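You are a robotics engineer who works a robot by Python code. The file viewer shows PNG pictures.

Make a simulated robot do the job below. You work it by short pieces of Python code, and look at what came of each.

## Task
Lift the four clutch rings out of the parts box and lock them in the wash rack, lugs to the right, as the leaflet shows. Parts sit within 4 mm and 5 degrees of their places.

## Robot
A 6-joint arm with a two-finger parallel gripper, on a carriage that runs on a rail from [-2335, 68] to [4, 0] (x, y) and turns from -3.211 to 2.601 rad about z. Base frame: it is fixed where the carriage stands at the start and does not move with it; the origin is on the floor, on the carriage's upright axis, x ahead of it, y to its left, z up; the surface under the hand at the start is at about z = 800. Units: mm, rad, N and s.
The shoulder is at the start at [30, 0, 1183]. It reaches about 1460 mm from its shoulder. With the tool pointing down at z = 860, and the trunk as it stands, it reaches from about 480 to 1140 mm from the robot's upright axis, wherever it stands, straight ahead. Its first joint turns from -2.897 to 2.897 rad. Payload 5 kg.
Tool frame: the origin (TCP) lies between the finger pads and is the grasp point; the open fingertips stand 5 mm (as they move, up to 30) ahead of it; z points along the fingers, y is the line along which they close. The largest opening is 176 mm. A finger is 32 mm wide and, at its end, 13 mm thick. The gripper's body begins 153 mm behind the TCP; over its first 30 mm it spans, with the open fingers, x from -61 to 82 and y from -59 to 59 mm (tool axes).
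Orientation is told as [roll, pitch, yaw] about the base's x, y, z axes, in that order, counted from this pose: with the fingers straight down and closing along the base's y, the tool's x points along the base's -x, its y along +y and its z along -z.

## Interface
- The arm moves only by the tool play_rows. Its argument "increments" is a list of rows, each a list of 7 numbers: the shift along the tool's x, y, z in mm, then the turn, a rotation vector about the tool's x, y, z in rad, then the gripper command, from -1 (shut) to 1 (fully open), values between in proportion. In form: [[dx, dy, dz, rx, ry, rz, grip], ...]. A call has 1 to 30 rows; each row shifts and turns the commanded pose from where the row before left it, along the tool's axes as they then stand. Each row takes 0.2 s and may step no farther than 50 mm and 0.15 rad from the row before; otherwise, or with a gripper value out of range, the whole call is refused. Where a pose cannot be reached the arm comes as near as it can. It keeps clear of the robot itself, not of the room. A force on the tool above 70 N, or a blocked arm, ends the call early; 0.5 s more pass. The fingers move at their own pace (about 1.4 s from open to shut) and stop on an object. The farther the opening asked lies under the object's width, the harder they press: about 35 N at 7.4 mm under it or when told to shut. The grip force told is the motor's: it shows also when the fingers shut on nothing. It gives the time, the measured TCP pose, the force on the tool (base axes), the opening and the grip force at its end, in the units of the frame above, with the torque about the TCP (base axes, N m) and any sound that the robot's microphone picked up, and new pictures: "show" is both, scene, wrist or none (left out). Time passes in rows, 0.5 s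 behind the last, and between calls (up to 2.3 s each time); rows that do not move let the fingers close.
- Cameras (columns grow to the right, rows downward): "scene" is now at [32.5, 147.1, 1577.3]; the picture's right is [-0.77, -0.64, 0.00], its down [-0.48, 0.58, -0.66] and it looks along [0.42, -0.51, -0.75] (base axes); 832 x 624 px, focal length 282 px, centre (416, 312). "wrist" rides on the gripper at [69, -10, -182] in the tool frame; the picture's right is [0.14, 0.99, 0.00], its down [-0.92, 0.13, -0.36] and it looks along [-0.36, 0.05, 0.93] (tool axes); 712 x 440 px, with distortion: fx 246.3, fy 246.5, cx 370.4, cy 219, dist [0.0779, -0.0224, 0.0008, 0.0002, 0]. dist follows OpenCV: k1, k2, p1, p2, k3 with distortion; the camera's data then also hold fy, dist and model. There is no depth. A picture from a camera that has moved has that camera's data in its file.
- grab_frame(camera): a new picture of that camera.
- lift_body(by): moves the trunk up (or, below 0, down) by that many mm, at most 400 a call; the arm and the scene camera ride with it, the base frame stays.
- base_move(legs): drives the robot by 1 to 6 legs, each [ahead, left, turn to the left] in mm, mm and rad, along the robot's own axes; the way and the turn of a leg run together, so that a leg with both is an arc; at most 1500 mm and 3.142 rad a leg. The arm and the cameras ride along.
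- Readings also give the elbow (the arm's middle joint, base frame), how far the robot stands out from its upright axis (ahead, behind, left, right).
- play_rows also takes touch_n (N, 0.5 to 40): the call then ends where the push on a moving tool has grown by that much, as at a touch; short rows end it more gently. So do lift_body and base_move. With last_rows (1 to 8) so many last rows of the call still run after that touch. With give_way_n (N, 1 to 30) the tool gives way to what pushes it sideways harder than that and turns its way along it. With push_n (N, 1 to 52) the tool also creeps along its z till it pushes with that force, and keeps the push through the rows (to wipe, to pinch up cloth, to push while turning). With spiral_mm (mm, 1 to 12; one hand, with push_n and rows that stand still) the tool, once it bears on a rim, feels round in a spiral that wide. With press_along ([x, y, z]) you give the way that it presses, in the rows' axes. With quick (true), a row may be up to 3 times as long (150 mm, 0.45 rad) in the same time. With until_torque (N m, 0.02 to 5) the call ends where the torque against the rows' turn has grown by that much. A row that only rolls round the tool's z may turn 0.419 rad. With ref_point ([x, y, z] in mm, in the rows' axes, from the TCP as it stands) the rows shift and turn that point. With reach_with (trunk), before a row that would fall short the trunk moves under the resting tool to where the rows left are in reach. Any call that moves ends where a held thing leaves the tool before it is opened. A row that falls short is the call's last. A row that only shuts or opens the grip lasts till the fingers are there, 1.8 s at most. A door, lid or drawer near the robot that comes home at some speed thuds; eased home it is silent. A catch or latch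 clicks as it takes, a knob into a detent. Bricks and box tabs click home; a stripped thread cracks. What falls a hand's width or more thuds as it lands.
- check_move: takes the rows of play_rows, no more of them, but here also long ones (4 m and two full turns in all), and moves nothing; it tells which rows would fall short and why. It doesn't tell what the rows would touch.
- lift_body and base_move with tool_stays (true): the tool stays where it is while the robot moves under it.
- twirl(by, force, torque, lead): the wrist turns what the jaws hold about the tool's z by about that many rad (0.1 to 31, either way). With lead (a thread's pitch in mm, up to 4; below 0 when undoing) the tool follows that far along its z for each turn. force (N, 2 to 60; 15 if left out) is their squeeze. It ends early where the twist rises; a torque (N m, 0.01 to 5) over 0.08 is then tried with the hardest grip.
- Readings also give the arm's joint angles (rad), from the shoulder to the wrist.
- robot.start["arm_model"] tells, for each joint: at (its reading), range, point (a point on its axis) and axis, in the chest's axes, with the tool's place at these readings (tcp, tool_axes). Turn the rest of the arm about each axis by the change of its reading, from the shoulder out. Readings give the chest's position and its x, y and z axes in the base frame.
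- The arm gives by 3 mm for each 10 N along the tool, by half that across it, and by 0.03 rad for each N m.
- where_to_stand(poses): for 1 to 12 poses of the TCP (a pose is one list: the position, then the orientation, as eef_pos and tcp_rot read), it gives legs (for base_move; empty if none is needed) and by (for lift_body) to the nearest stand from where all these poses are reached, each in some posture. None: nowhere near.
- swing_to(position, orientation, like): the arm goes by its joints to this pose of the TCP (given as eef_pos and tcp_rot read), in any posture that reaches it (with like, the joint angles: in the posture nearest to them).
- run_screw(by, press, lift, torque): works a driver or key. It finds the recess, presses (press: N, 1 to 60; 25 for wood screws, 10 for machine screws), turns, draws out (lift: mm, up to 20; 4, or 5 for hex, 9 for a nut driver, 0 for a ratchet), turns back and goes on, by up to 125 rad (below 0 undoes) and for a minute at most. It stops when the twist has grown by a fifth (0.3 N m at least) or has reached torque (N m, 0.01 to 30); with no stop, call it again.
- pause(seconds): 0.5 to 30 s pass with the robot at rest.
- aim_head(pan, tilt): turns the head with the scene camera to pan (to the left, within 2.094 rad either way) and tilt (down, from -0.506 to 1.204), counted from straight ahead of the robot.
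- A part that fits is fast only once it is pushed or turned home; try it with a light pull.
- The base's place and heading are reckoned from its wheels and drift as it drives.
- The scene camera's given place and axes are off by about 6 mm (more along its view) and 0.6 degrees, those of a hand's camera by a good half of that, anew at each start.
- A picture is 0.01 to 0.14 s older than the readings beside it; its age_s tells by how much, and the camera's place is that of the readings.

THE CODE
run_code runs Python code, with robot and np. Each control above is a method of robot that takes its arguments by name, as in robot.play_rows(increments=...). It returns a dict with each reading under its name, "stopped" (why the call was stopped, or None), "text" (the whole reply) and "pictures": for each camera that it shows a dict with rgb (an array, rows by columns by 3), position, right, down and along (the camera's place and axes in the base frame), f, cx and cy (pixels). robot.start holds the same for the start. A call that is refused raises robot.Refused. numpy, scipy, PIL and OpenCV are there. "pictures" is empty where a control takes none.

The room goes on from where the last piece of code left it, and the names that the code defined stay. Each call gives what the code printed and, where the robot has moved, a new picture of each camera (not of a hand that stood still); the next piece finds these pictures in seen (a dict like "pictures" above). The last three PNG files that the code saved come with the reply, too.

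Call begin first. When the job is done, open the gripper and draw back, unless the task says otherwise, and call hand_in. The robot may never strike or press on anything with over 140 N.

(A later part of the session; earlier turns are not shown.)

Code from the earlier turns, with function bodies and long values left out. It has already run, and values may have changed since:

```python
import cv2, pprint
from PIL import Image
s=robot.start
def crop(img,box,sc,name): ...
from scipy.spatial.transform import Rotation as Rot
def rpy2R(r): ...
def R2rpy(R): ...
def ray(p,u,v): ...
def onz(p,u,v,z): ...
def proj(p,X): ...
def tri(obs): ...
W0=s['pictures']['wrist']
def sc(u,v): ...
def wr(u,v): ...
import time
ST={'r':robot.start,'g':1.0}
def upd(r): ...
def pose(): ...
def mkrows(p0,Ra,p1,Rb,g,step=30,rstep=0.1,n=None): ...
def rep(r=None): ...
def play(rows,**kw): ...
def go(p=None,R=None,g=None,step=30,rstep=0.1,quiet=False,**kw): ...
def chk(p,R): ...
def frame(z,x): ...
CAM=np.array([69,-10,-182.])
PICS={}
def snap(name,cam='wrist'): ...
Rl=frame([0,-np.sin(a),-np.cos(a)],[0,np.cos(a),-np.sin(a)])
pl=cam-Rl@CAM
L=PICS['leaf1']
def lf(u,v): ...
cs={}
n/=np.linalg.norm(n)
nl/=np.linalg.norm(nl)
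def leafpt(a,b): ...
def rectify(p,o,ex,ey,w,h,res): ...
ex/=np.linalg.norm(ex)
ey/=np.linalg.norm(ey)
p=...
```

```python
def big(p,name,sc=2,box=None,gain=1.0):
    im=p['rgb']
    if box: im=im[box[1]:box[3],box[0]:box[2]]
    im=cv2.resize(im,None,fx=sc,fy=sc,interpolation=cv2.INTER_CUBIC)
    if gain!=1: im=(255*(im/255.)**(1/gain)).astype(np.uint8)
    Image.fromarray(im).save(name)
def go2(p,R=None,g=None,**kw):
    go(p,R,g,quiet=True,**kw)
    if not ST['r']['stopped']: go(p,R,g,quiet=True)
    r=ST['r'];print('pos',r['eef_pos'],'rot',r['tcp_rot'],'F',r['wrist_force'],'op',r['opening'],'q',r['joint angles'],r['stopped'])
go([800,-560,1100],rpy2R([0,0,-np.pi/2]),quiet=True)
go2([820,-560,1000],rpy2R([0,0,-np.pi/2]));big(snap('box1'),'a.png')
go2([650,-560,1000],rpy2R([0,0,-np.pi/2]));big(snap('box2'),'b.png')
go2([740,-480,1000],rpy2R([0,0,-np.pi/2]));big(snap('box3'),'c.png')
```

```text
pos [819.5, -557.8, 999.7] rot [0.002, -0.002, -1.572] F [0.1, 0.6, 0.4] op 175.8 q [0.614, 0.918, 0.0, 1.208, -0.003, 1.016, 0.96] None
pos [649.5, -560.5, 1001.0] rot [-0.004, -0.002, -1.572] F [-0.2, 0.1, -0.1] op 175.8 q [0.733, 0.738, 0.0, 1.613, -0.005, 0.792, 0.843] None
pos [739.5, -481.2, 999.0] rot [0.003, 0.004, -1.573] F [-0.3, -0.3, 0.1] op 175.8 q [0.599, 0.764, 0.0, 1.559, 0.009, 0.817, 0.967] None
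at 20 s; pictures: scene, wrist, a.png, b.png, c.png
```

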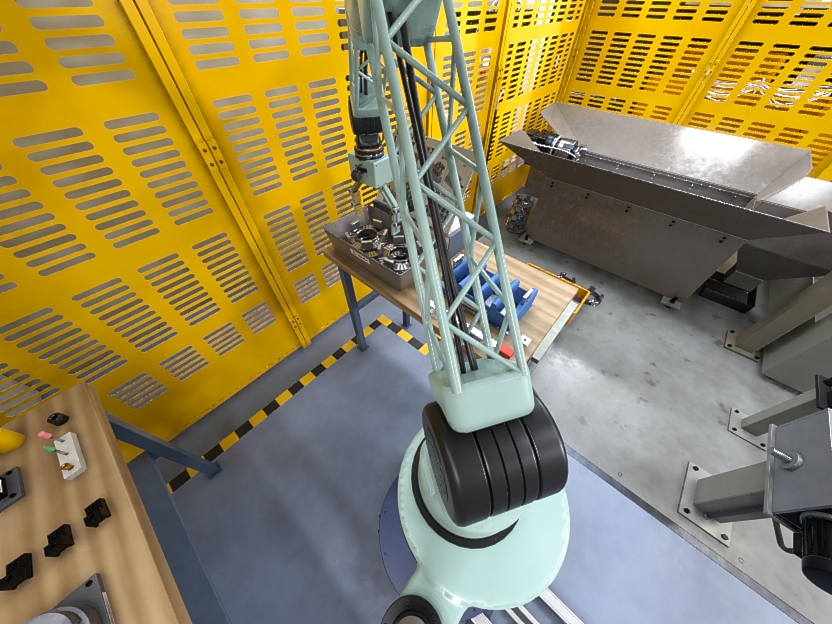

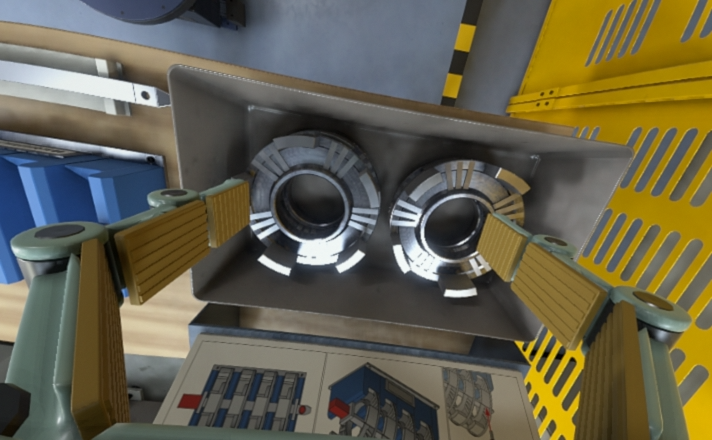

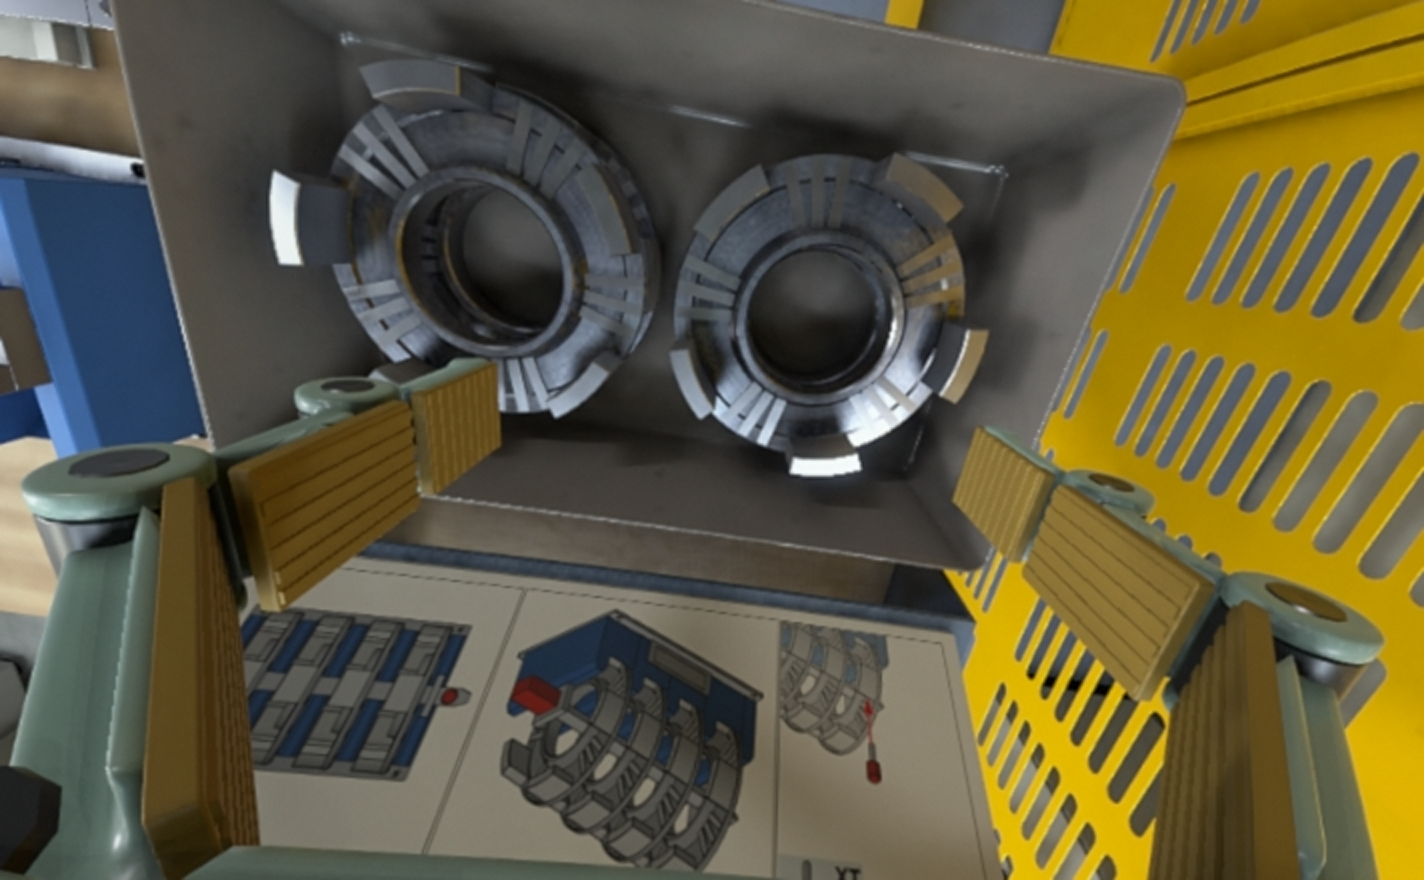

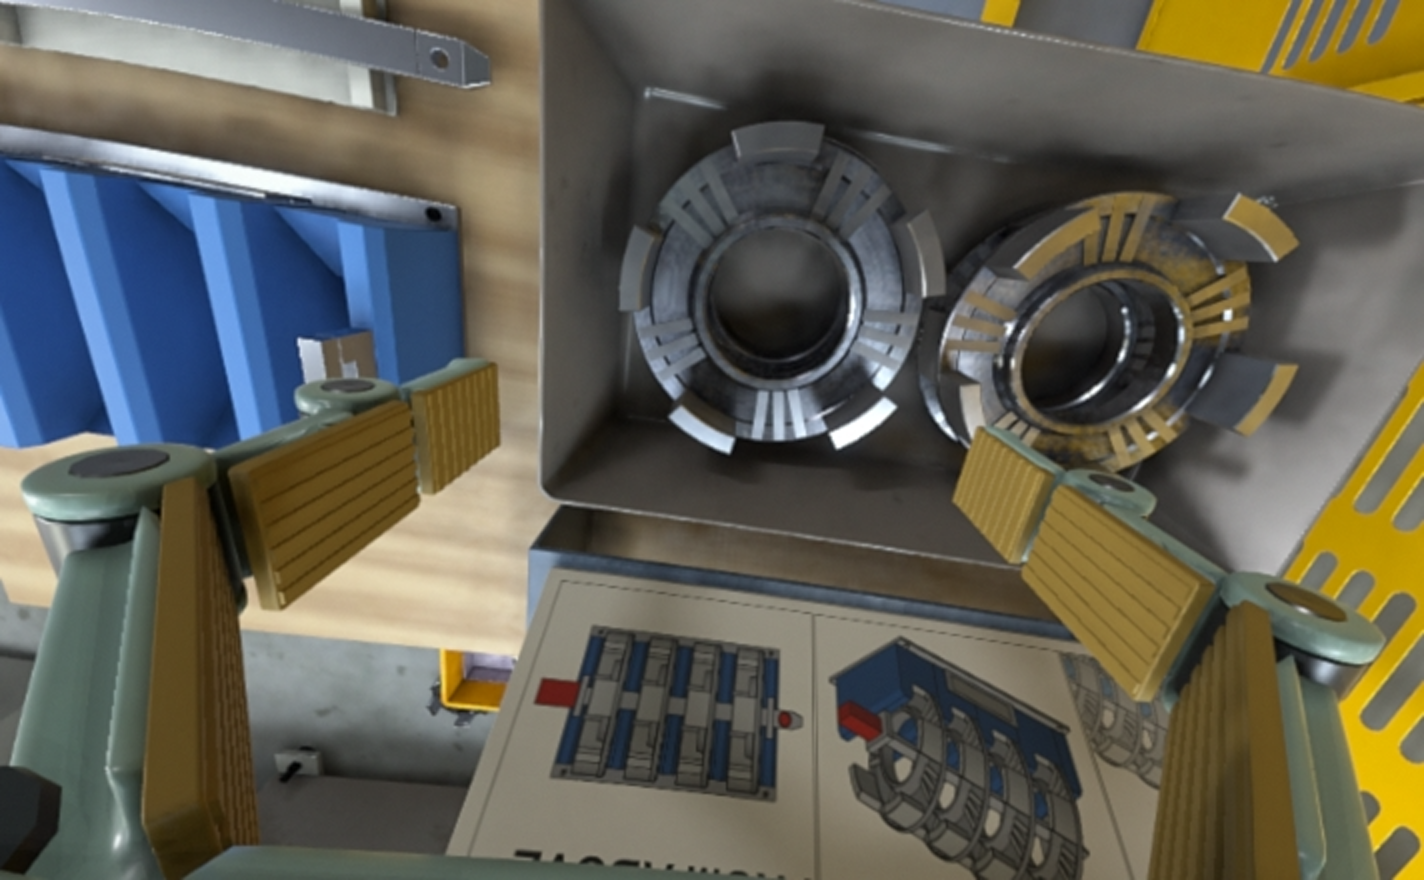

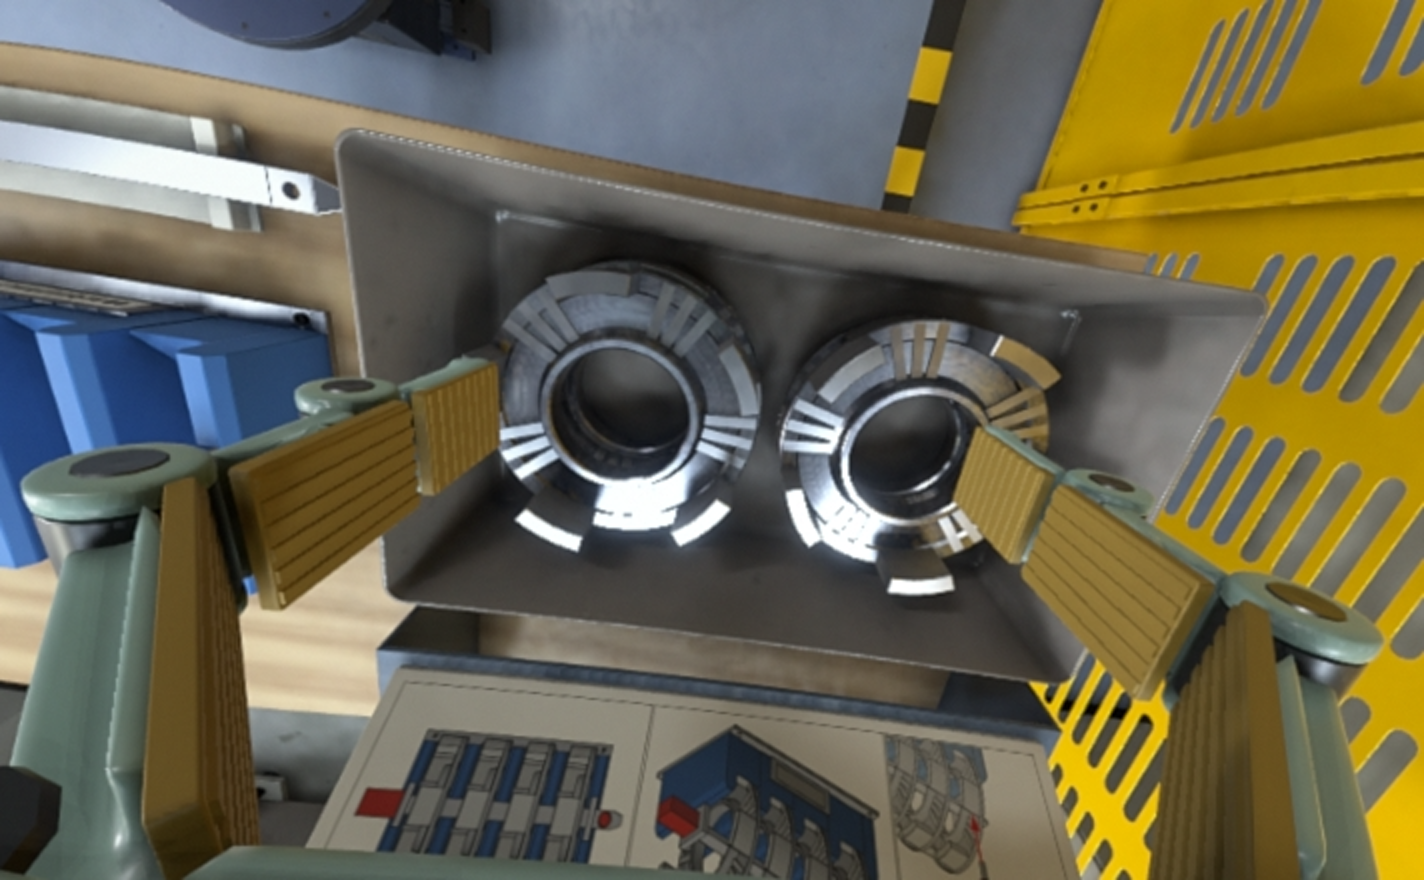

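```python
go([600,-560,1020],rpy2R([0,0,-np.pi/2]),quiet=True)
go2([410,-630,990],rpy2R([0,0,-np.pi/2]));big(snap('rack1'),'a.png')
go2([290,-630,990],rpy2R([0,0,-np.pi/2]));big(snap('rack2'),'b.png')
go2([290,-520,990],rpy2R([0,0,-np.pi/2]));big(snap('rack3'),'c.png')
```

```text
pos [411.3, -630.4, 989.6] rot [-0.009, 0.0, -1.58] F [0.7, 0.4, 0.4] op 175.8 q [1.023, 0.642, 0.0, 1.871, -0.017, 0.634, 0.571] None
pos [288.6, -630.2, 989.7] rot [0.0, 0.003, -1.568] F [0.3, 0.5, -0.6] op 175.8 q [1.182, 0.585, 0.0, 2.004, 0.002, 0.555, 0.386] None
pos [288.5, -521.1, 992.7] rot [0.003, 0.003, -1.572] F [-0.4, 0.4, -0.1] op 175.8 q [1.112, 0.492, 0.0, 2.222, 0.01, 0.431, 0.449] None
at 28 s; pictures: scene, wrist, a.png, b.png, c.png
```

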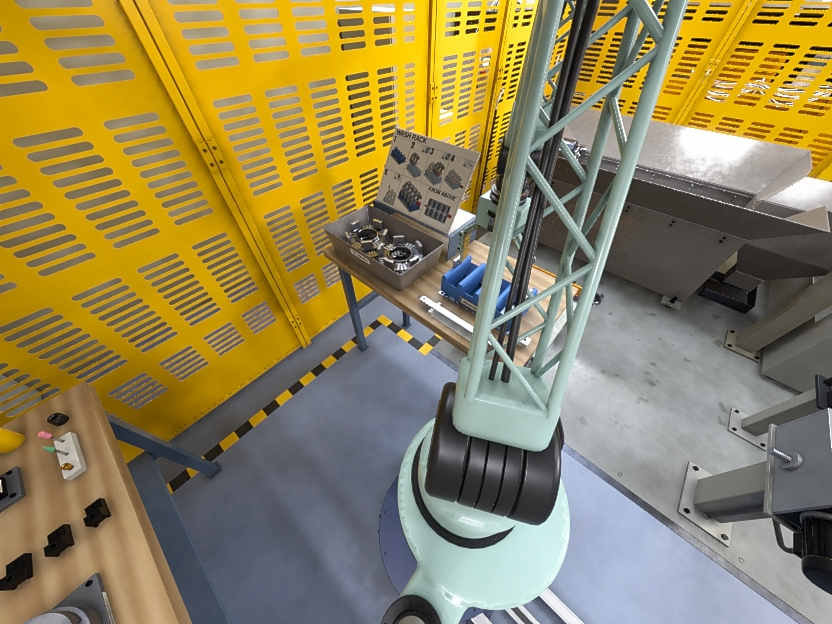

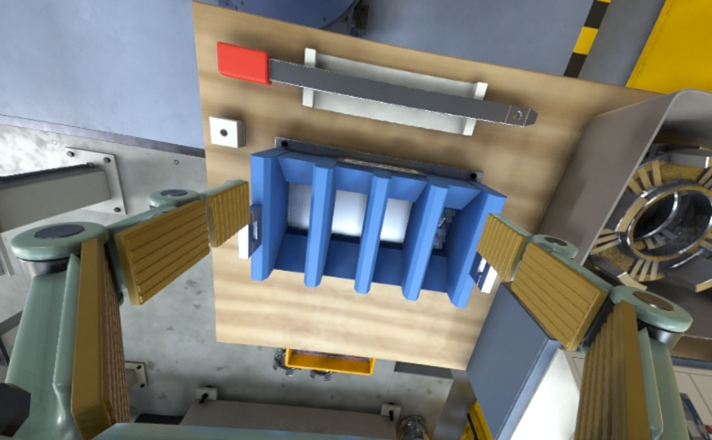

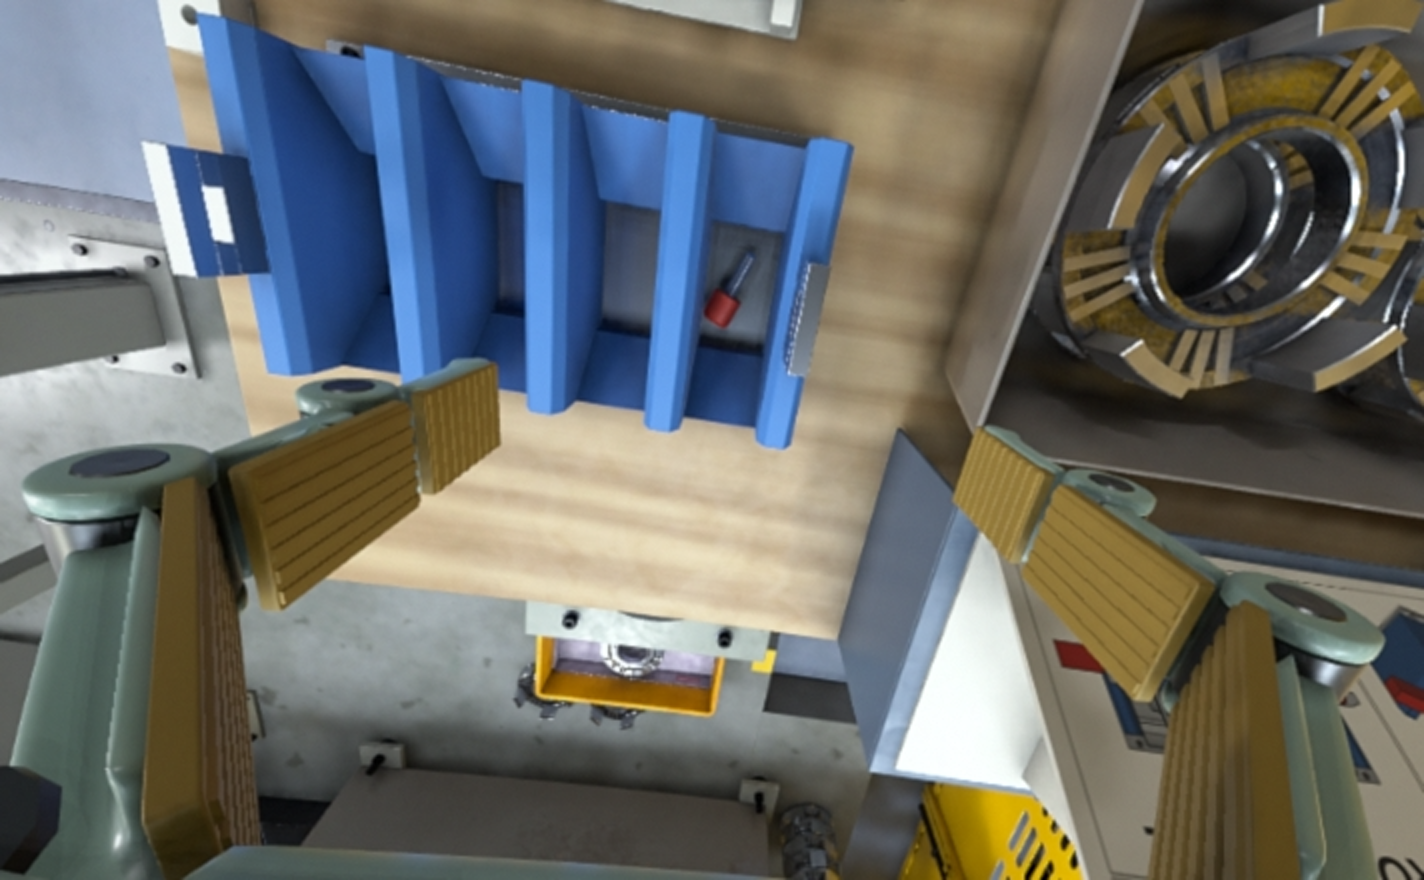

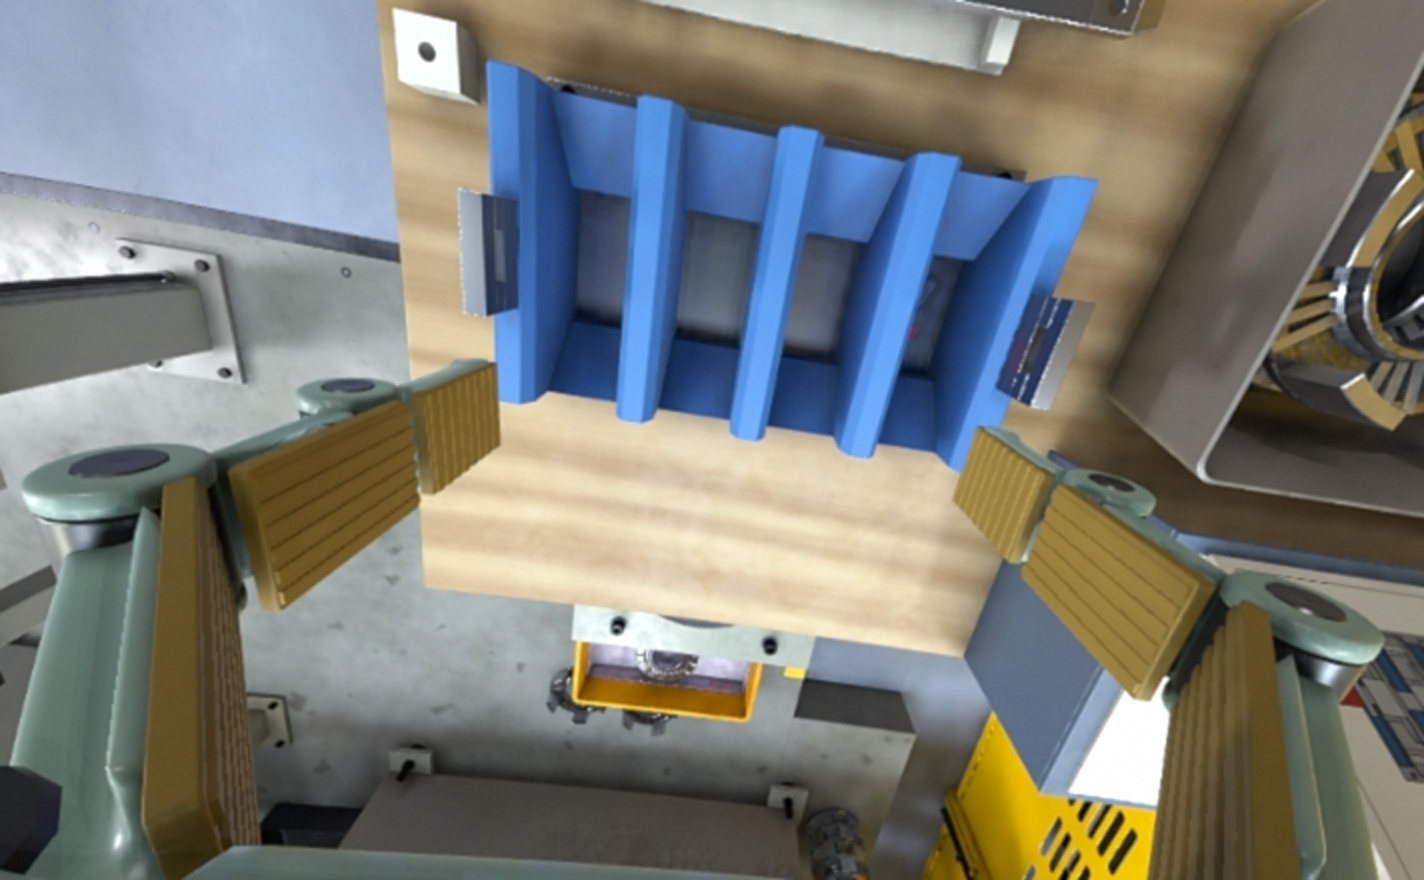

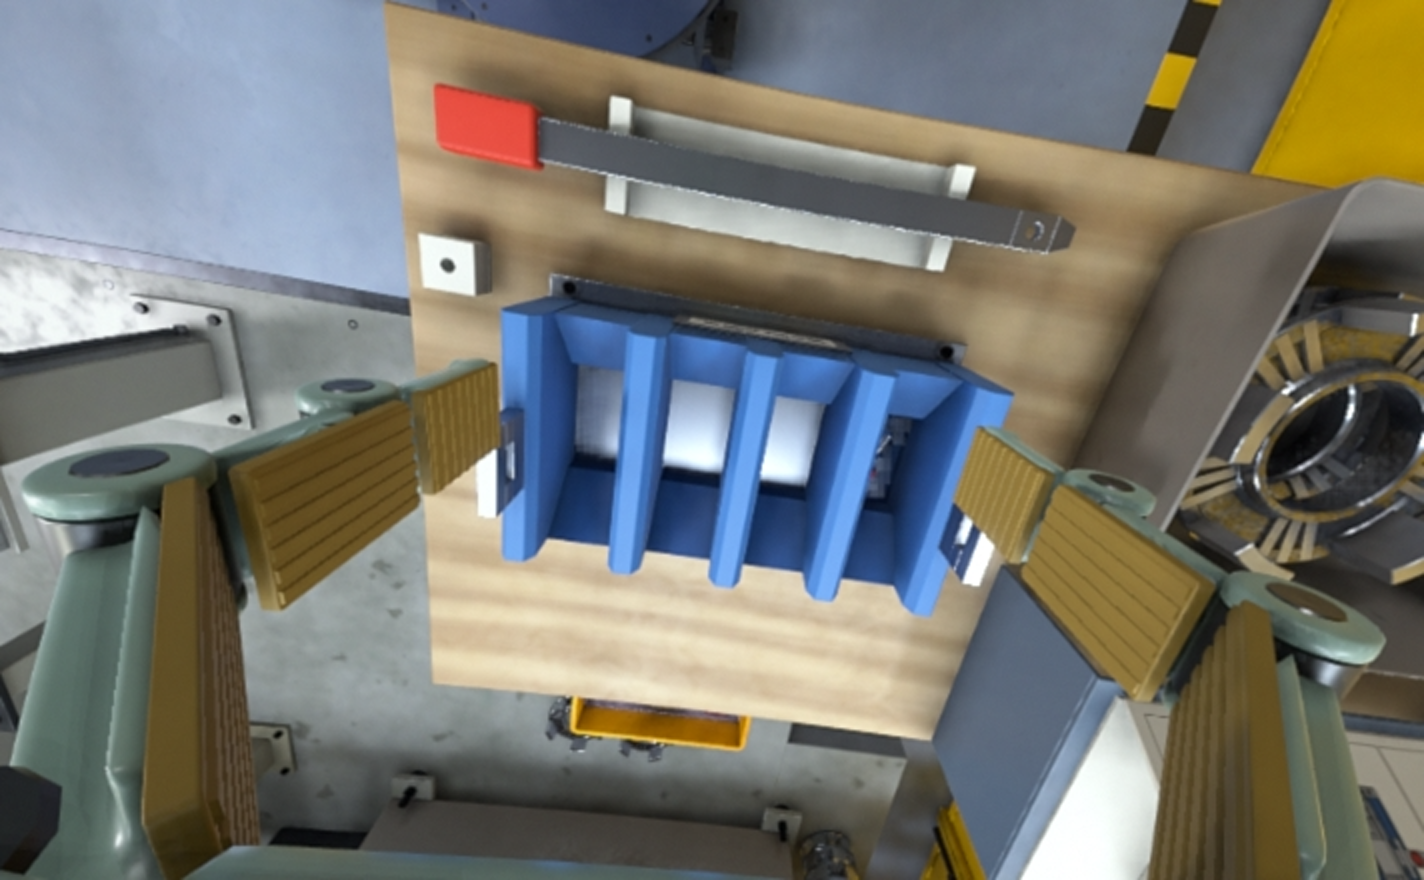

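```python
go2([330,-600,1000],rpy2R([0,0,-np.pi*3/4]));snap('rack4')
go2([330,-600,1000],rpy2R([0,0,-np.pi]));big(snap('rack5'),'a.png')
go2([220,-600,980],rpy2R([0,0,-np.pi]));snap('rack6')
go2([330,-600,1000],rpy2R([0,0,-np.pi/2]));snap('rack7')
go2([330,-600,1000],rpy2R([0,0,-np.pi/4]));snap('rack8')
go2([330,-600,1000],rpy2R([0,0,0]));snap('rack9')
go2([440,-600,980],rpy2R([0,0,0]));big(snap('rack10'),'b.png')
go2([330,-600,1000],rpy2R([0,0,np.pi/4]));snap('rack11')
go2([330,-600,1000],rpy2R([0,0,np.pi/2]));big(snap('rack12'),'c.png')
```

```text
pos [330.4, -600.3, 998.4] rot [-0.006, 0.001, -2.353] F [0.2, -0.3, 0.4] op 175.8 q [1.105, 0.565, 0.0, 2.021, -0.002, 0.559, 1.246] None
pos [330.5, -601.4, 999.7] rot [0.004, 0.001, -3.141] F [-0.6, 0.2, 0.2] op 175.8 q [1.107, 0.562, 0.0, 2.023, -0.002, 0.553, 2.035] None
pos [221.7, -599.0, 979.1] rot [-0.005, -0.008, -3.139] F [-1.0, -0.3, 0.0] op 175.8 q [1.26, 0.552, 0.0, 2.122, -0.009, 0.475, 1.888] None
pos [329.1, -600.1, 999.9] rot [0.003, 0.002, -1.57] F [-0.7, -0.1, -0.8] op 175.8 q [1.11, 0.562, 0.0, 2.023, 0.009, 0.557, 0.456] None
pos [330.3, -600.2, 999.4] rot [-0.001, 0.0, -0.785] F [1.2, -1.0, 0.3] op 175.8 q [1.107, 0.564, 0.0, 2.023, -0.003, 0.557, -0.316] None
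pos [328.8, -600.9, 1000.3] rot [-0.001, 0.001, -0.006] F [-0.2, 0.1, -0.5] op 175.8 q [1.108, 0.562, 0.0, 2.025, -0.002, 0.555, -1.1] None
pos [439.1, -599.0, 979.7] rot [-0.005, -0.011, 0.001] F [0.1, 0.5, 0.2] op 175.8 q [0.976, 0.639, 0.0, 1.911, 0.014, 0.583, -0.986] None
pos [329.4, -600.4, 999.0] rot [0.006, 0.002, 0.782] F [0.3, -0.1, -0.1] op 175.8 q [1.105, 0.565, 0.0, 2.021, -0.007, 0.562, -1.881] None
pos [331.1, -600.2, 1000.9] rot [-0.005, -0.001, 1.571] F [0.0, -0.4, 0.3] op 175.8 q [1.107, 0.56, 0.0, 2.023, 0.009, 0.557, -2.684] None
at 52 s; pictures: scene, wrist, a.png, b.png, c.png
```

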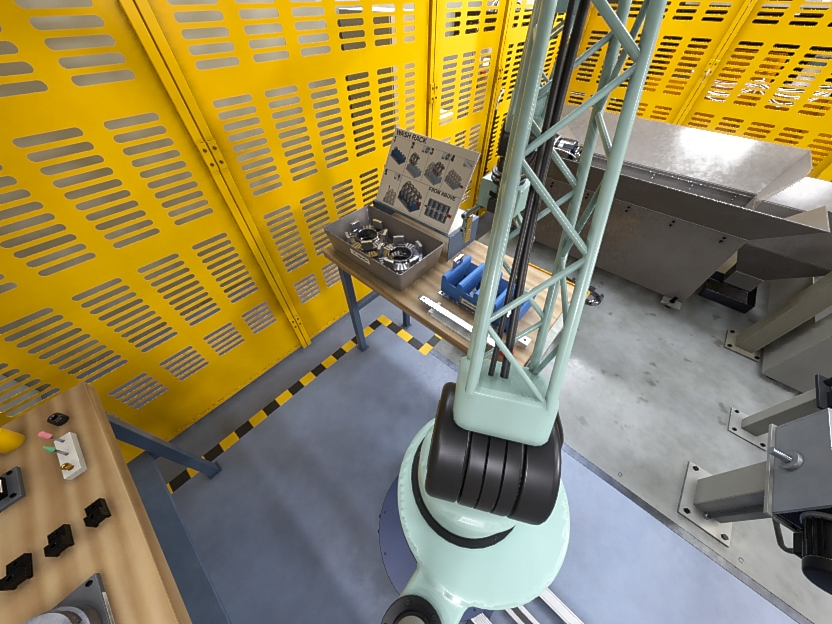

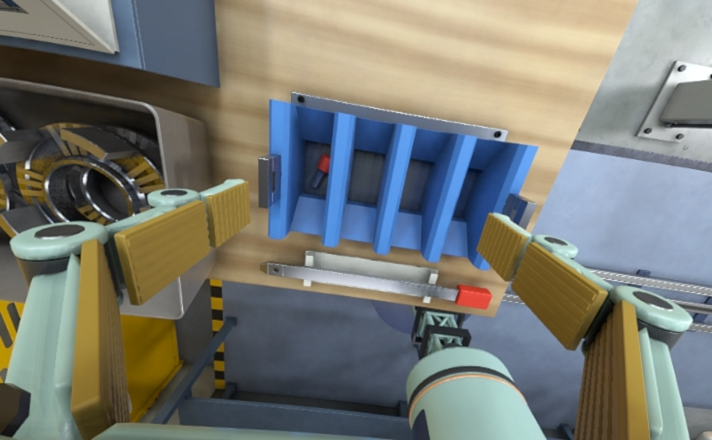

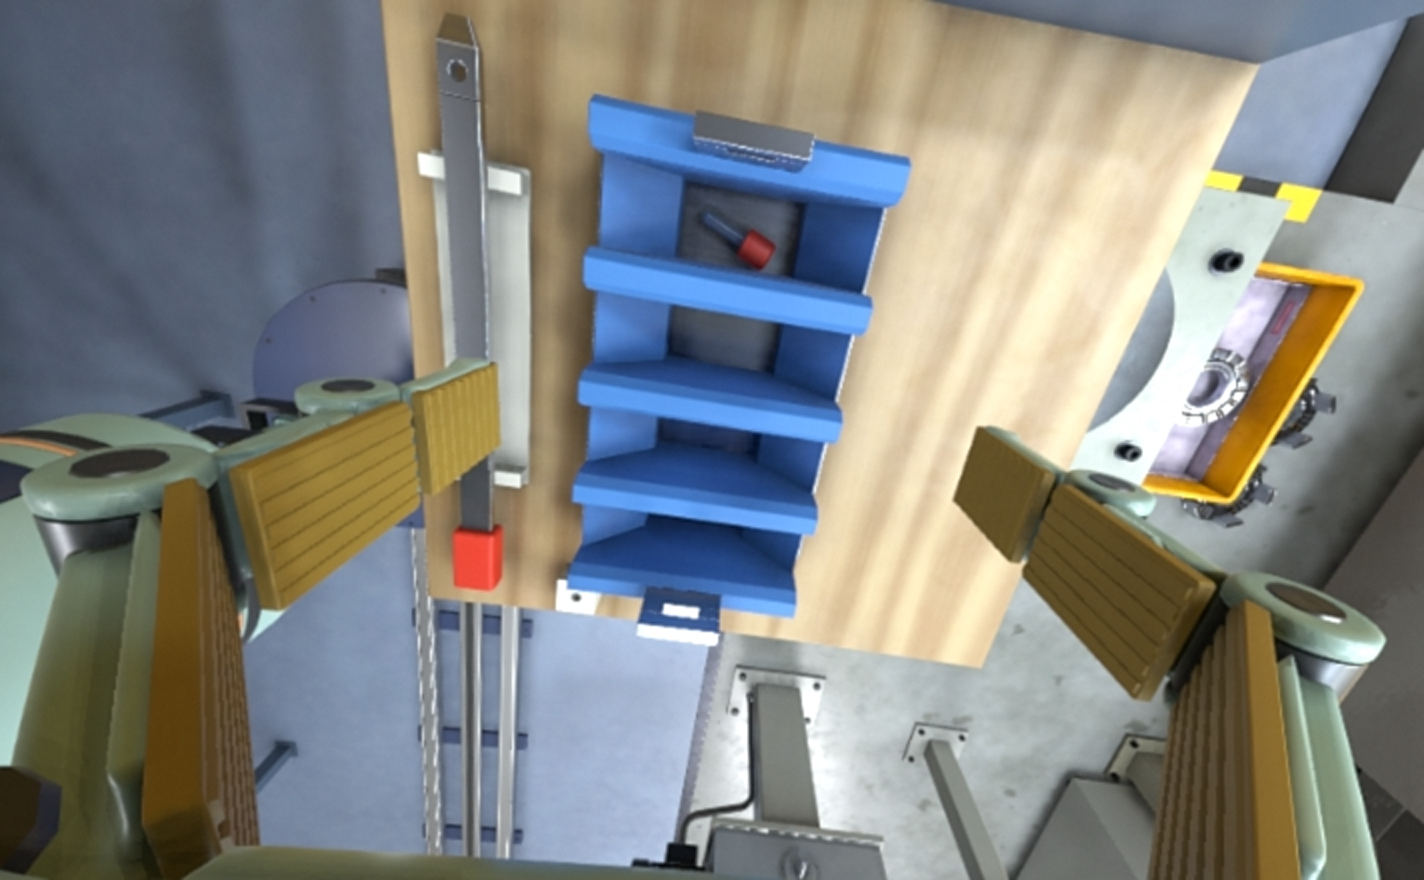

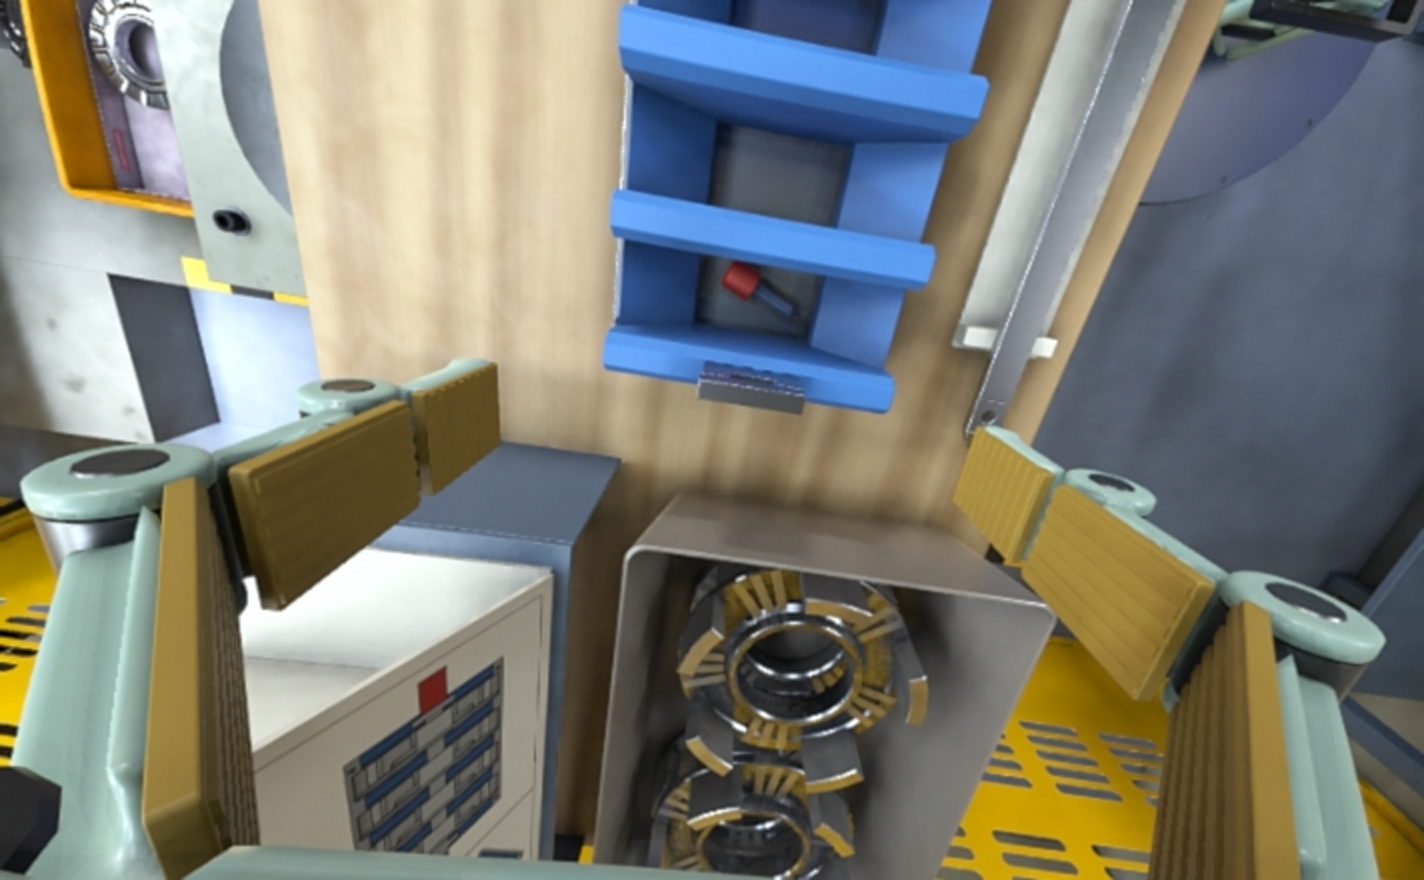

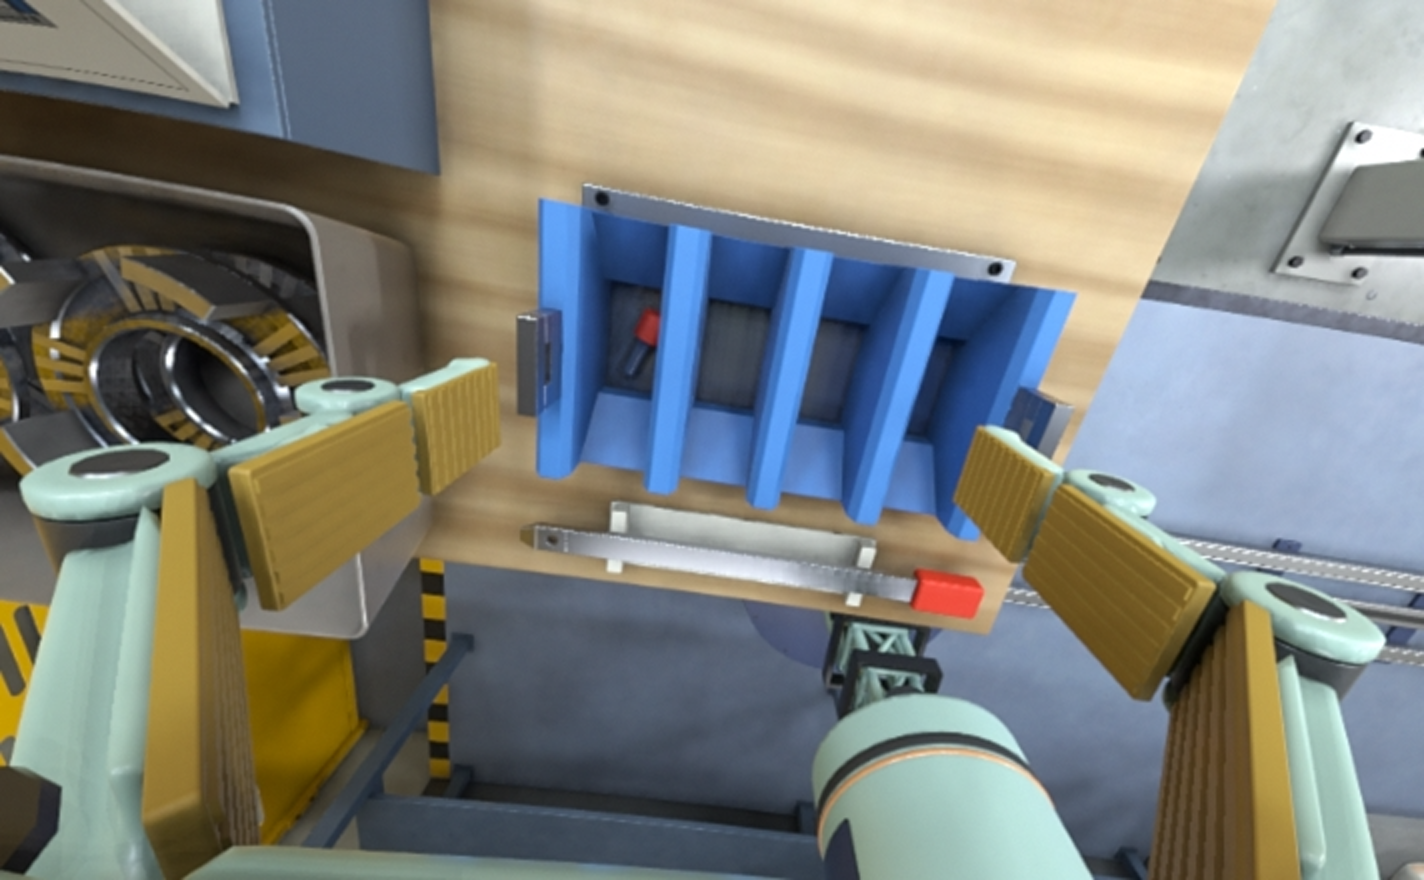

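```python
from scipy.optimize import least_squares
from scipy.sparse import lil_matrix
import itertools
PICS['start']=dict(W0);PICS['start']['tcp']=(np.array(s['eef_pos']),rpy2R(s['tcp_rot']))
mask=np.full((440,712),255,np.uint8)
cv2.fillPoly(mask,[np.array([(0,215),(140,180),(255,172),(257,235),(145,310),(135,415),(500,425),(570,425),(560,360),(470,255),(485,205),(580,228),(711,290),(711,439),(0,439)])],0)
def camR(p): 
    M=np.stack([p['right'],p['down'],p['along']],1);U,_,V=np.linalg.svd(M);return U@V
for k,p in PICS.items():
    t,R=p['tcp'];print(k,R.T@(p['position']-t),Rot.from_matrix(R.T@camR(p)).as_rotvec())
sift=cv2.SIFT_create(nfeatures=3000,contrastThreshold=0.015)
F={}
def undist(p,uv):
    K=np.array([[p['f'],0,p['cx']],[0,p['fy'],p['cy']],[0,0,1]])
    return cv2.undistortPointsIter(np.array(uv,float).reshape(-1,1,2),K,np.array(p['dist'],float),None,None,(3,50,1e-9)).reshape(-1,2)
for k,p in PICS.items():
    g=cv2.cvtColor(p['rgb'],cv2.COLOR_RGB2GRAY)
    kp,de=sift.detectAndCompute(g,mask)
    uv=np.array([q.pt for q in kp])-0.25
    xy=undist(p,uv);d=np.c_[xy,np.ones(len(xy))]@camR(p).T;d/=np.linalg.norm(d,axis=1)[:,None]
    de=np.sqrt(de/de.sum(1,keepdims=True)).astype(np.float32)
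    F[k]=(uv,d,de)
bf=cv2.BFMatcher()
par={}
def find(a):
    while par.setdefault(a,a)!=a: a=par[a]
    return a
for a,b in itertools.combinations(PICS,2):
    ms=bf.knnMatch(F[a][2],F[b][2],k=2)
    base=PICS[b]['position']-PICS[a]['position'];base=base/np.linalg.norm(base)
    for m,m2 in ms:
        if m.distance<0.72*m2.distance:
            d1=F[a][1][m.queryIdx];d2=F[b][1][m.trainIdx]
            nn=np.cross(base,d1);nn/=np.linalg.norm(nn)
            if abs(nn@d2)<0.03: par[find((a,m.queryIdx))]=find((b,m.trainIdx))
tr={}
for x in list(par): tr.setdefault(find(x),[]).append(x)
tracks=[]
for t in tr.values():
    if len(t)>=3 and len({k for k,_ in t})==len(t):
        obs=[(PICS[k],*F[k][0][i]) for k,i in t]
        X,e=tri(obs)
        if np.abs(e).max()<6 and np.linalg.norm(X-obs[0][0]['position'])<3000 and all((X-o[0]['position'])@o[0]['along']>100 for o in obs): tracks.append((X,[(k,F[k][0][i]) for k,i in t]))
print(len(tracks),{k:sum(any(o[0]==k for o in t[1]) for t in tracks) for k in PICS})
```

```text
over1 [  67.799   -9.009 -184.198] [-0.305 -0.266  1.414]
leaf1 [  67.386   -9.552 -182.909] [-0.307 -0.267  1.417]
leaf2 [  67.256   -7.949 -182.54 ] [-0.306 -0.267  1.413]
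leaf3 [  68.166   -9.038 -182.035] [-0.304 -0.264  1.413]
leaf4 [  68.546   -8.641 -182.297] [-0.308 -0.263  1.416]
box1 [  66.524   -8.816 -182.351] [-0.301 -0.266  1.414]
box2 [  68.129   -7.609 -181.508] [-0.304 -0.265  1.415]
box3 [  67.512   -9.497 -183.461] [-0.304 -0.263  1.414]
rack1 [  67.236   -8.86  -182.228] [-0.304 -0.267  1.412]
rack2 [  67.171   -8.114 -182.599] [-0.305 -0.266  1.414]
rack3 [  67.935   -9.135 -182.025] [-0.304 -0.265  1.412]
rack4 [  69.718   -9.153 -183.579] [-0.308 -0.262  1.413]
rack5 [  69.188   -8.427 -182.966] [-0.304 -0.266  1.413]
rack6 [  67.045   -8.245 -184.503] [-0.303 -0.264  1.414]
rack7 [  67.275   -9.297 -183.295] [-0.305 -0.264  1.417]
rack8 [  67.249   -7.863 -182.192] [-0.303 -0.268  1.415]
rack9 [  68.528   -9.492 -182.122] [-0.307 -0.266  1.416]
rack10 [  68.299  -11.746 -183.206] [-0.305 -0.266  1.417]
rack11 [  68.213   -9.875 -184.027] [-0.306 -0.264  1.415]
rack12 [  68.919  -10.2   -182.72 ] [-0.304 -0.267  1.415]
start [  69.722  -10.77  -183.64 ] [-0.304 -0.263  1.414]
899 {'over1': 197, 'leaf1': 298, 'leaf2': 340, 'leaf3': 352, 'leaf4': 323, 'box1': 99, 'box2': 97, 'box3': 76, 'rack1': 176, 'rack2': 235, 'rack3': 145, 'rack4': 163, 'rack5': 103, 'rack6': 93, 'rack7': 221, 'rack8': 144, 'rack9': 99, 'rack10': 81, 'rack11': 53, 'rack12': 37, 'start': 96}
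at 52 s; pictures: none, as the robot has not moved
```

```python
names=list(PICS);ni={k:i for i,k in enumerate(names)}
oi=np.array([ni[k] for t in tracks for k,_ in t[1]]);pi_=np.array([j for j,t in enumerate(tracks) for _ in t[1]])
ouv=np.array([uv for t in tracks for _,uv in t[1]]);oxy=undist(W0,ouv)
CP=np.array([PICS[k]['position'] for k in names]);CR=np.array([camR(PICS[k]) for k in names])
nv=len(names);nt=len(tracks)
def unpack(x):
    he=x[:6];v=x[6:6+6*nv].reshape(nv,6);X=x[6+6*nv:].reshape(nt,3)
    P=CP+CR@he[:3]+v[:,:3]
    R=Rot.from_rotvec(v[:,3:]/1000).as_matrix()@CR@Rot.from_rotvec(he[3:]/1000).as_matrix()
    return he,v,X,P,R
def res(x):
    he,v,X,P,R=unpack(x)
    c=np.einsum('nij,ni->nj',R[oi],X[pi_]-P[oi])
    e=(c[:,:2]/c[:,2:]-oxy)*246/0.3
    n_=np.linalg.norm(e,axis=1,keepdims=True)+1e-9
    e=e*np.sqrt(np.log1p(n_**2/2)*2)/n_
    return np.r_[e.ravel(),(v/[.6,.6,.6,1.5,1.5,1.5]).ravel(),he/[3,3,3,5,5,5]]
x0=np.r_[np.zeros(6+6*nv),np.array([t[0] for t in tracks]).ravel()]
J=lil_matrix((2*len(oi)+6*nv+6,len(x0)),dtype=int)
for j in range(len(oi)):
    J[2*j:2*j+2,:6]=1;J[2*j:2*j+2,6+6*oi[j]:12+6*oi[j]]=1;J[2*j:2*j+2,6+6*nv+3*pi_[j]:9+6*nv+3*pi_[j]]=1
for j in range(6*nv): J[2*len(oi)+j,6+j]=1
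for j in range(6): J[2*len(oi)+6*nv+j,j]=1
from scipy.optimize._numdiff import approx_derivative, group_columns
import scipy.sparse as sp, scipy.sparse.linalg as spl
J=J.tocsr();grp=group_columns(J)
def lm(res,x,J,grp,it=30):
    lam=1e-3;r=res(x)
    for i in range(it):
        A=approx_derivative(res,x,method='2-point',abs_step=1e-4,sparsity=(J,grp)).tocsc()
        H=(A.T@A).tocsc();g=A.T@r
        while True:
            dx=spl.spsolve(H+lam*sp.diags(H.diagonal()+1e-6),-g);r2=res(x+dx)
            if r2@r2<r@r or lam>1e5: break
            lam*=5
        x=x+dx;r=r2;lam=max(lam/10,1e-9)
    return x,r,H
t0=time.time();x,r_,H=lm(res,x0,J,grp,40);print(time.time()-t0,r_@r_,len(r_))
he,v,X,P,R=unpack(x);print('he',he);print(v.std(0));
for k,vv in zip(names,v):print(k,vv)
cov=np.array([spl.spsolve(H,np.eye(len(x))[i])[:6] for i in range(6)]);print(np.sqrt(np.diag(cov)))
print(np.median(np.abs(r_[:2*len(oi)]))*0.3)
```

```text
36.30254673957825 5391.798958728129 6988
he [ 0.806 -1.12   9.358 -0.214  2.978  3.279]
[0.554 0.486 0.588 1.174 0.968 0.78 ]
over1 [-0.128  0.018 -0.274  0.783 -0.217 -0.07 ]
leaf1 [-0.106 -0.355 -0.459  1.681  1.247  0.137]
leaf2 [ 0.035 -0.148 -0.386  1.108 -0.725 -0.53 ]
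leaf3 [ 0.05   0.3    0.605 -0.788 -1.002 -0.287]
leaf4 [-0.008 -0.361  0.348 -0.807  0.212 -0.251]
box1 [ 0.845  0.584  0.345 -0.328 -0.254  0.612]
box2 [-0.67  -0.232  0.937 -0.634 -0.565  0.474]
box3 [-0.285  0.22  -1.047  0.201 -0.402  0.565]
rack1 [ 0.193  0.522  0.463 -0.133 -0.38  -1.054]
rack2 [-0.788  0.849  0.373  0.368 -0.858 -0.235]
rack3 [ 0.412 -0.675  0.326  0.927 -0.264 -0.386]
rack4 [-0.686 -0.51  -0.792  0.124  1.965  0.876]
rack5 [-0.147  0.118  0.566  0.223  1.342 -0.578]
rack6 [ 0.713 -0.051 -0.415  1.012  0.262 -0.834]
rack7 [ 1.128 -0.033 -0.069 -1.005  0.396  1.543]
rack8 [-1.285 -1.212  0.669  2.377 -0.589  0.065]
rack9 [-0.087  0.04   0.449 -1.989  0.223 -0.351]
rack10 [ 0.447  0.603 -1.115  1.852 -0.673  1.897]
rack11 [ 0.281  0.071 -0.825 -1.753 -1.424 -0.994]
rack12 [-0.17  -0.364  0.035 -1.349  2.344 -1.065]
start [ 0.322  0.664  0.317 -1.199 -0.853  0.286]
[0.197 0.316 0.649 0.449 0.525 0.876]
0.0927642733267501
at 52 s; pictures: none, as the robot has not moved
```

```python
HE=he.copy()
def setcam(p,P_,R_):
    q=dict(p);q['position']=P_;q['right'],q['down'],q['along']=R_.T;return q
def cal(p):
    R_=camR(p);return setcam(p,p['position']+R_@HE[:3],R_@Rot.from_rotvec(HE[3:]/1000).as_matrix())
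RAW=dict(PICS)
C={k:setcam(PICS[k],P[i],R[i]) for i,k in enumerate(names)}
def snap(name,cam='wrist'):
    r=robot.grab_frame(camera=cam)
    p=r['pictures'][cam];p['tcp']=pose();RAW[name]=p
    C[name]=cal(p) if cam=='wrist' else p
    return C[name]
def B(k,u,v): return (C[k],(u+.5)/2-.5,(v+.5)/2-.5)
def T(name,*obs):
    X,e=tri([B(*o) for o in obs]);print(name,X.round(1),np.abs(e).max());return X
T('holder hole',('rack2',427,51),('rack3',447,265),('rack5',576,597),('over1',289,208),('rack1',189,14))
T('bolt front right',('rack3',569,287),('over1',384,227),('rack1',348,50))
T('bolt front left',('rack3',946,352),('over1',667,281),('box2',433,214),('box3',302,319))
T('bar hole',('rack3',1035,231),('over1',697,191),('box2',439,59),('box3',291,190),('rack5',457,70),('rack10',989,416),('rack12',552,540))
T('table corner',('rack3',385,3),('over1',238,28),('rack5',430,597),('rack12',990,632))
T('table corner far',('rack3',433,683),('rack2',424,587),('rack5',982,667))
T('pin head end',('rack1',716,324),('rack5',768,259),('rack10',728,275))
T('pin tip',('rack1',750,251),('rack5',702,215),('rack10',795,311),('rack12',629,378))
T('box rim corner',('box2',545,495),('box3',390,598),('rack2',1203,480),('rack10',630,549))
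T('box floor corner',('box2',648,92),('box3',499,215),('box1',345,38))
T('box floor corner2',('box3',1074,314),('box1',1001,170))
T('box rim corner2',('box3',1263,299),('box1',1183,82),('over1',1388,248))
Xs=np.array([t for t in X if 795<t[2]<805 and 50<t[0]<550 and -900<t[1]<-350]);print(len(Xs),np.median(Xs[:,2]))
```

```text
holder hole [  99.9 -494.5  824.6] 0.4
bolt front right [ 171.6 -497.6  812.3] 1.0
bolt front left [ 439.3 -506.6  807.3] 0.3
bar hole [ 462.2 -424.6  826.2] 1.0
table corner [  62.4 -359.3  796.1] 1.1
table corner far [  48.7 -879.4  797.3] 0.2
pin head end [ 392.5 -613.5  839. ] 0.9
pin tip [ 409.8 -567.6  820.4] 1.0
box rim corner [ 545.6 -649.3  910.5] 1.7
box floor corner [ 576.  -419.5  813.4] 0.5
box floor corner2 [ 970.3 -429.5  811.7] 0.3
box rim corner2 [ 990.6 -407.2  911.1] 1.4
41 800.7714902343641
at 52 s; pictures: none, as the robot has not moved
```

```python
def tile(ims,nc):
    h=max(i.shape[0] for i in ims);w=max(i.shape[1] for i in ims)
    nr=(len(ims)+nc-1)//nc;o=np.zeros((nr*h,nc*w,3),np.uint8)
    for j,i in enumerate(ims): o[j//nc*h:j//nc*h+i.shape[0],j%nc*w:j%nc*w+i.shape[1]]=i
    return o
def zoom(k,X,half=30,sc=8,lines=None,gain=1.0,pts=None):
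    p=C[k];c=np.round(proj(p,X)[0]).astype(int);x0,y0=c-half
    M=np.array([[sc,0,-sc*x0],[0,sc,-sc*y0]],float)
    im=cv2.warpAffine(p['rgb'],M,(2*half*sc,2*half*sc),flags=cv2.INTER_CUBIC)
    if gain!=1: im=(255*(im/255.)**(1/gain)).astype(np.uint8)
    for l in (lines or []):
        uv=(proj(p,l)-[x0,y0])*sc
        cv2.polylines(im,[np.round(uv*16).astype(np.int32)],False,(0,255,0),1,cv2.LINE_AA,4)
    for q in (pts if pts is not None else []):
        uv=(proj(p,q)[0]-[x0,y0])*sc;cv2.circle(im,tuple(np.round(uv).astype(int)),3,(0,255,255),-1)
    cv2.putText(im,'%s %d,%d'%(k,x0,y0),(4,16),cv2.FONT_HERSHEY_SIMPLEX,0.55,(255,255,0),2)
    return im
def sv(im,n='a.png'): Image.fromarray(im).save(n)
sv(tile([zoom(k,[400,-593,818],30,8,gain=1.3) for k in ['rack1','rack5','rack10','rack12','over1','rack4']],3),'a.png')
T('post R top corner',('rack1',143,142),('rack2',458,188))
T('post R top corner',('rack1',175,276),('rack2',464,315),('rack3',478,516),('rack5',716,643))
T('post L top',('rack2',1094,303),('rack1',830,266),('rack5',696,113),('rack10',803,412),('rack12',519,415))
T('post L top',('rack2',1050,408),('rack1',806,376),('rack5',815,134),('rack10',698,398),('rack12',517,317))
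```

```text
post R top corner [ 160.3 -560.9  924.1] 0.7
post R top corner [ 158.9 -612.7  924. ] 1.0
post L top [ 444.7 -568.5  924.6] 0.5
post L top [ 443.8 -619.6  925. ] 0.7
at 52 s; pictures: a.png
```

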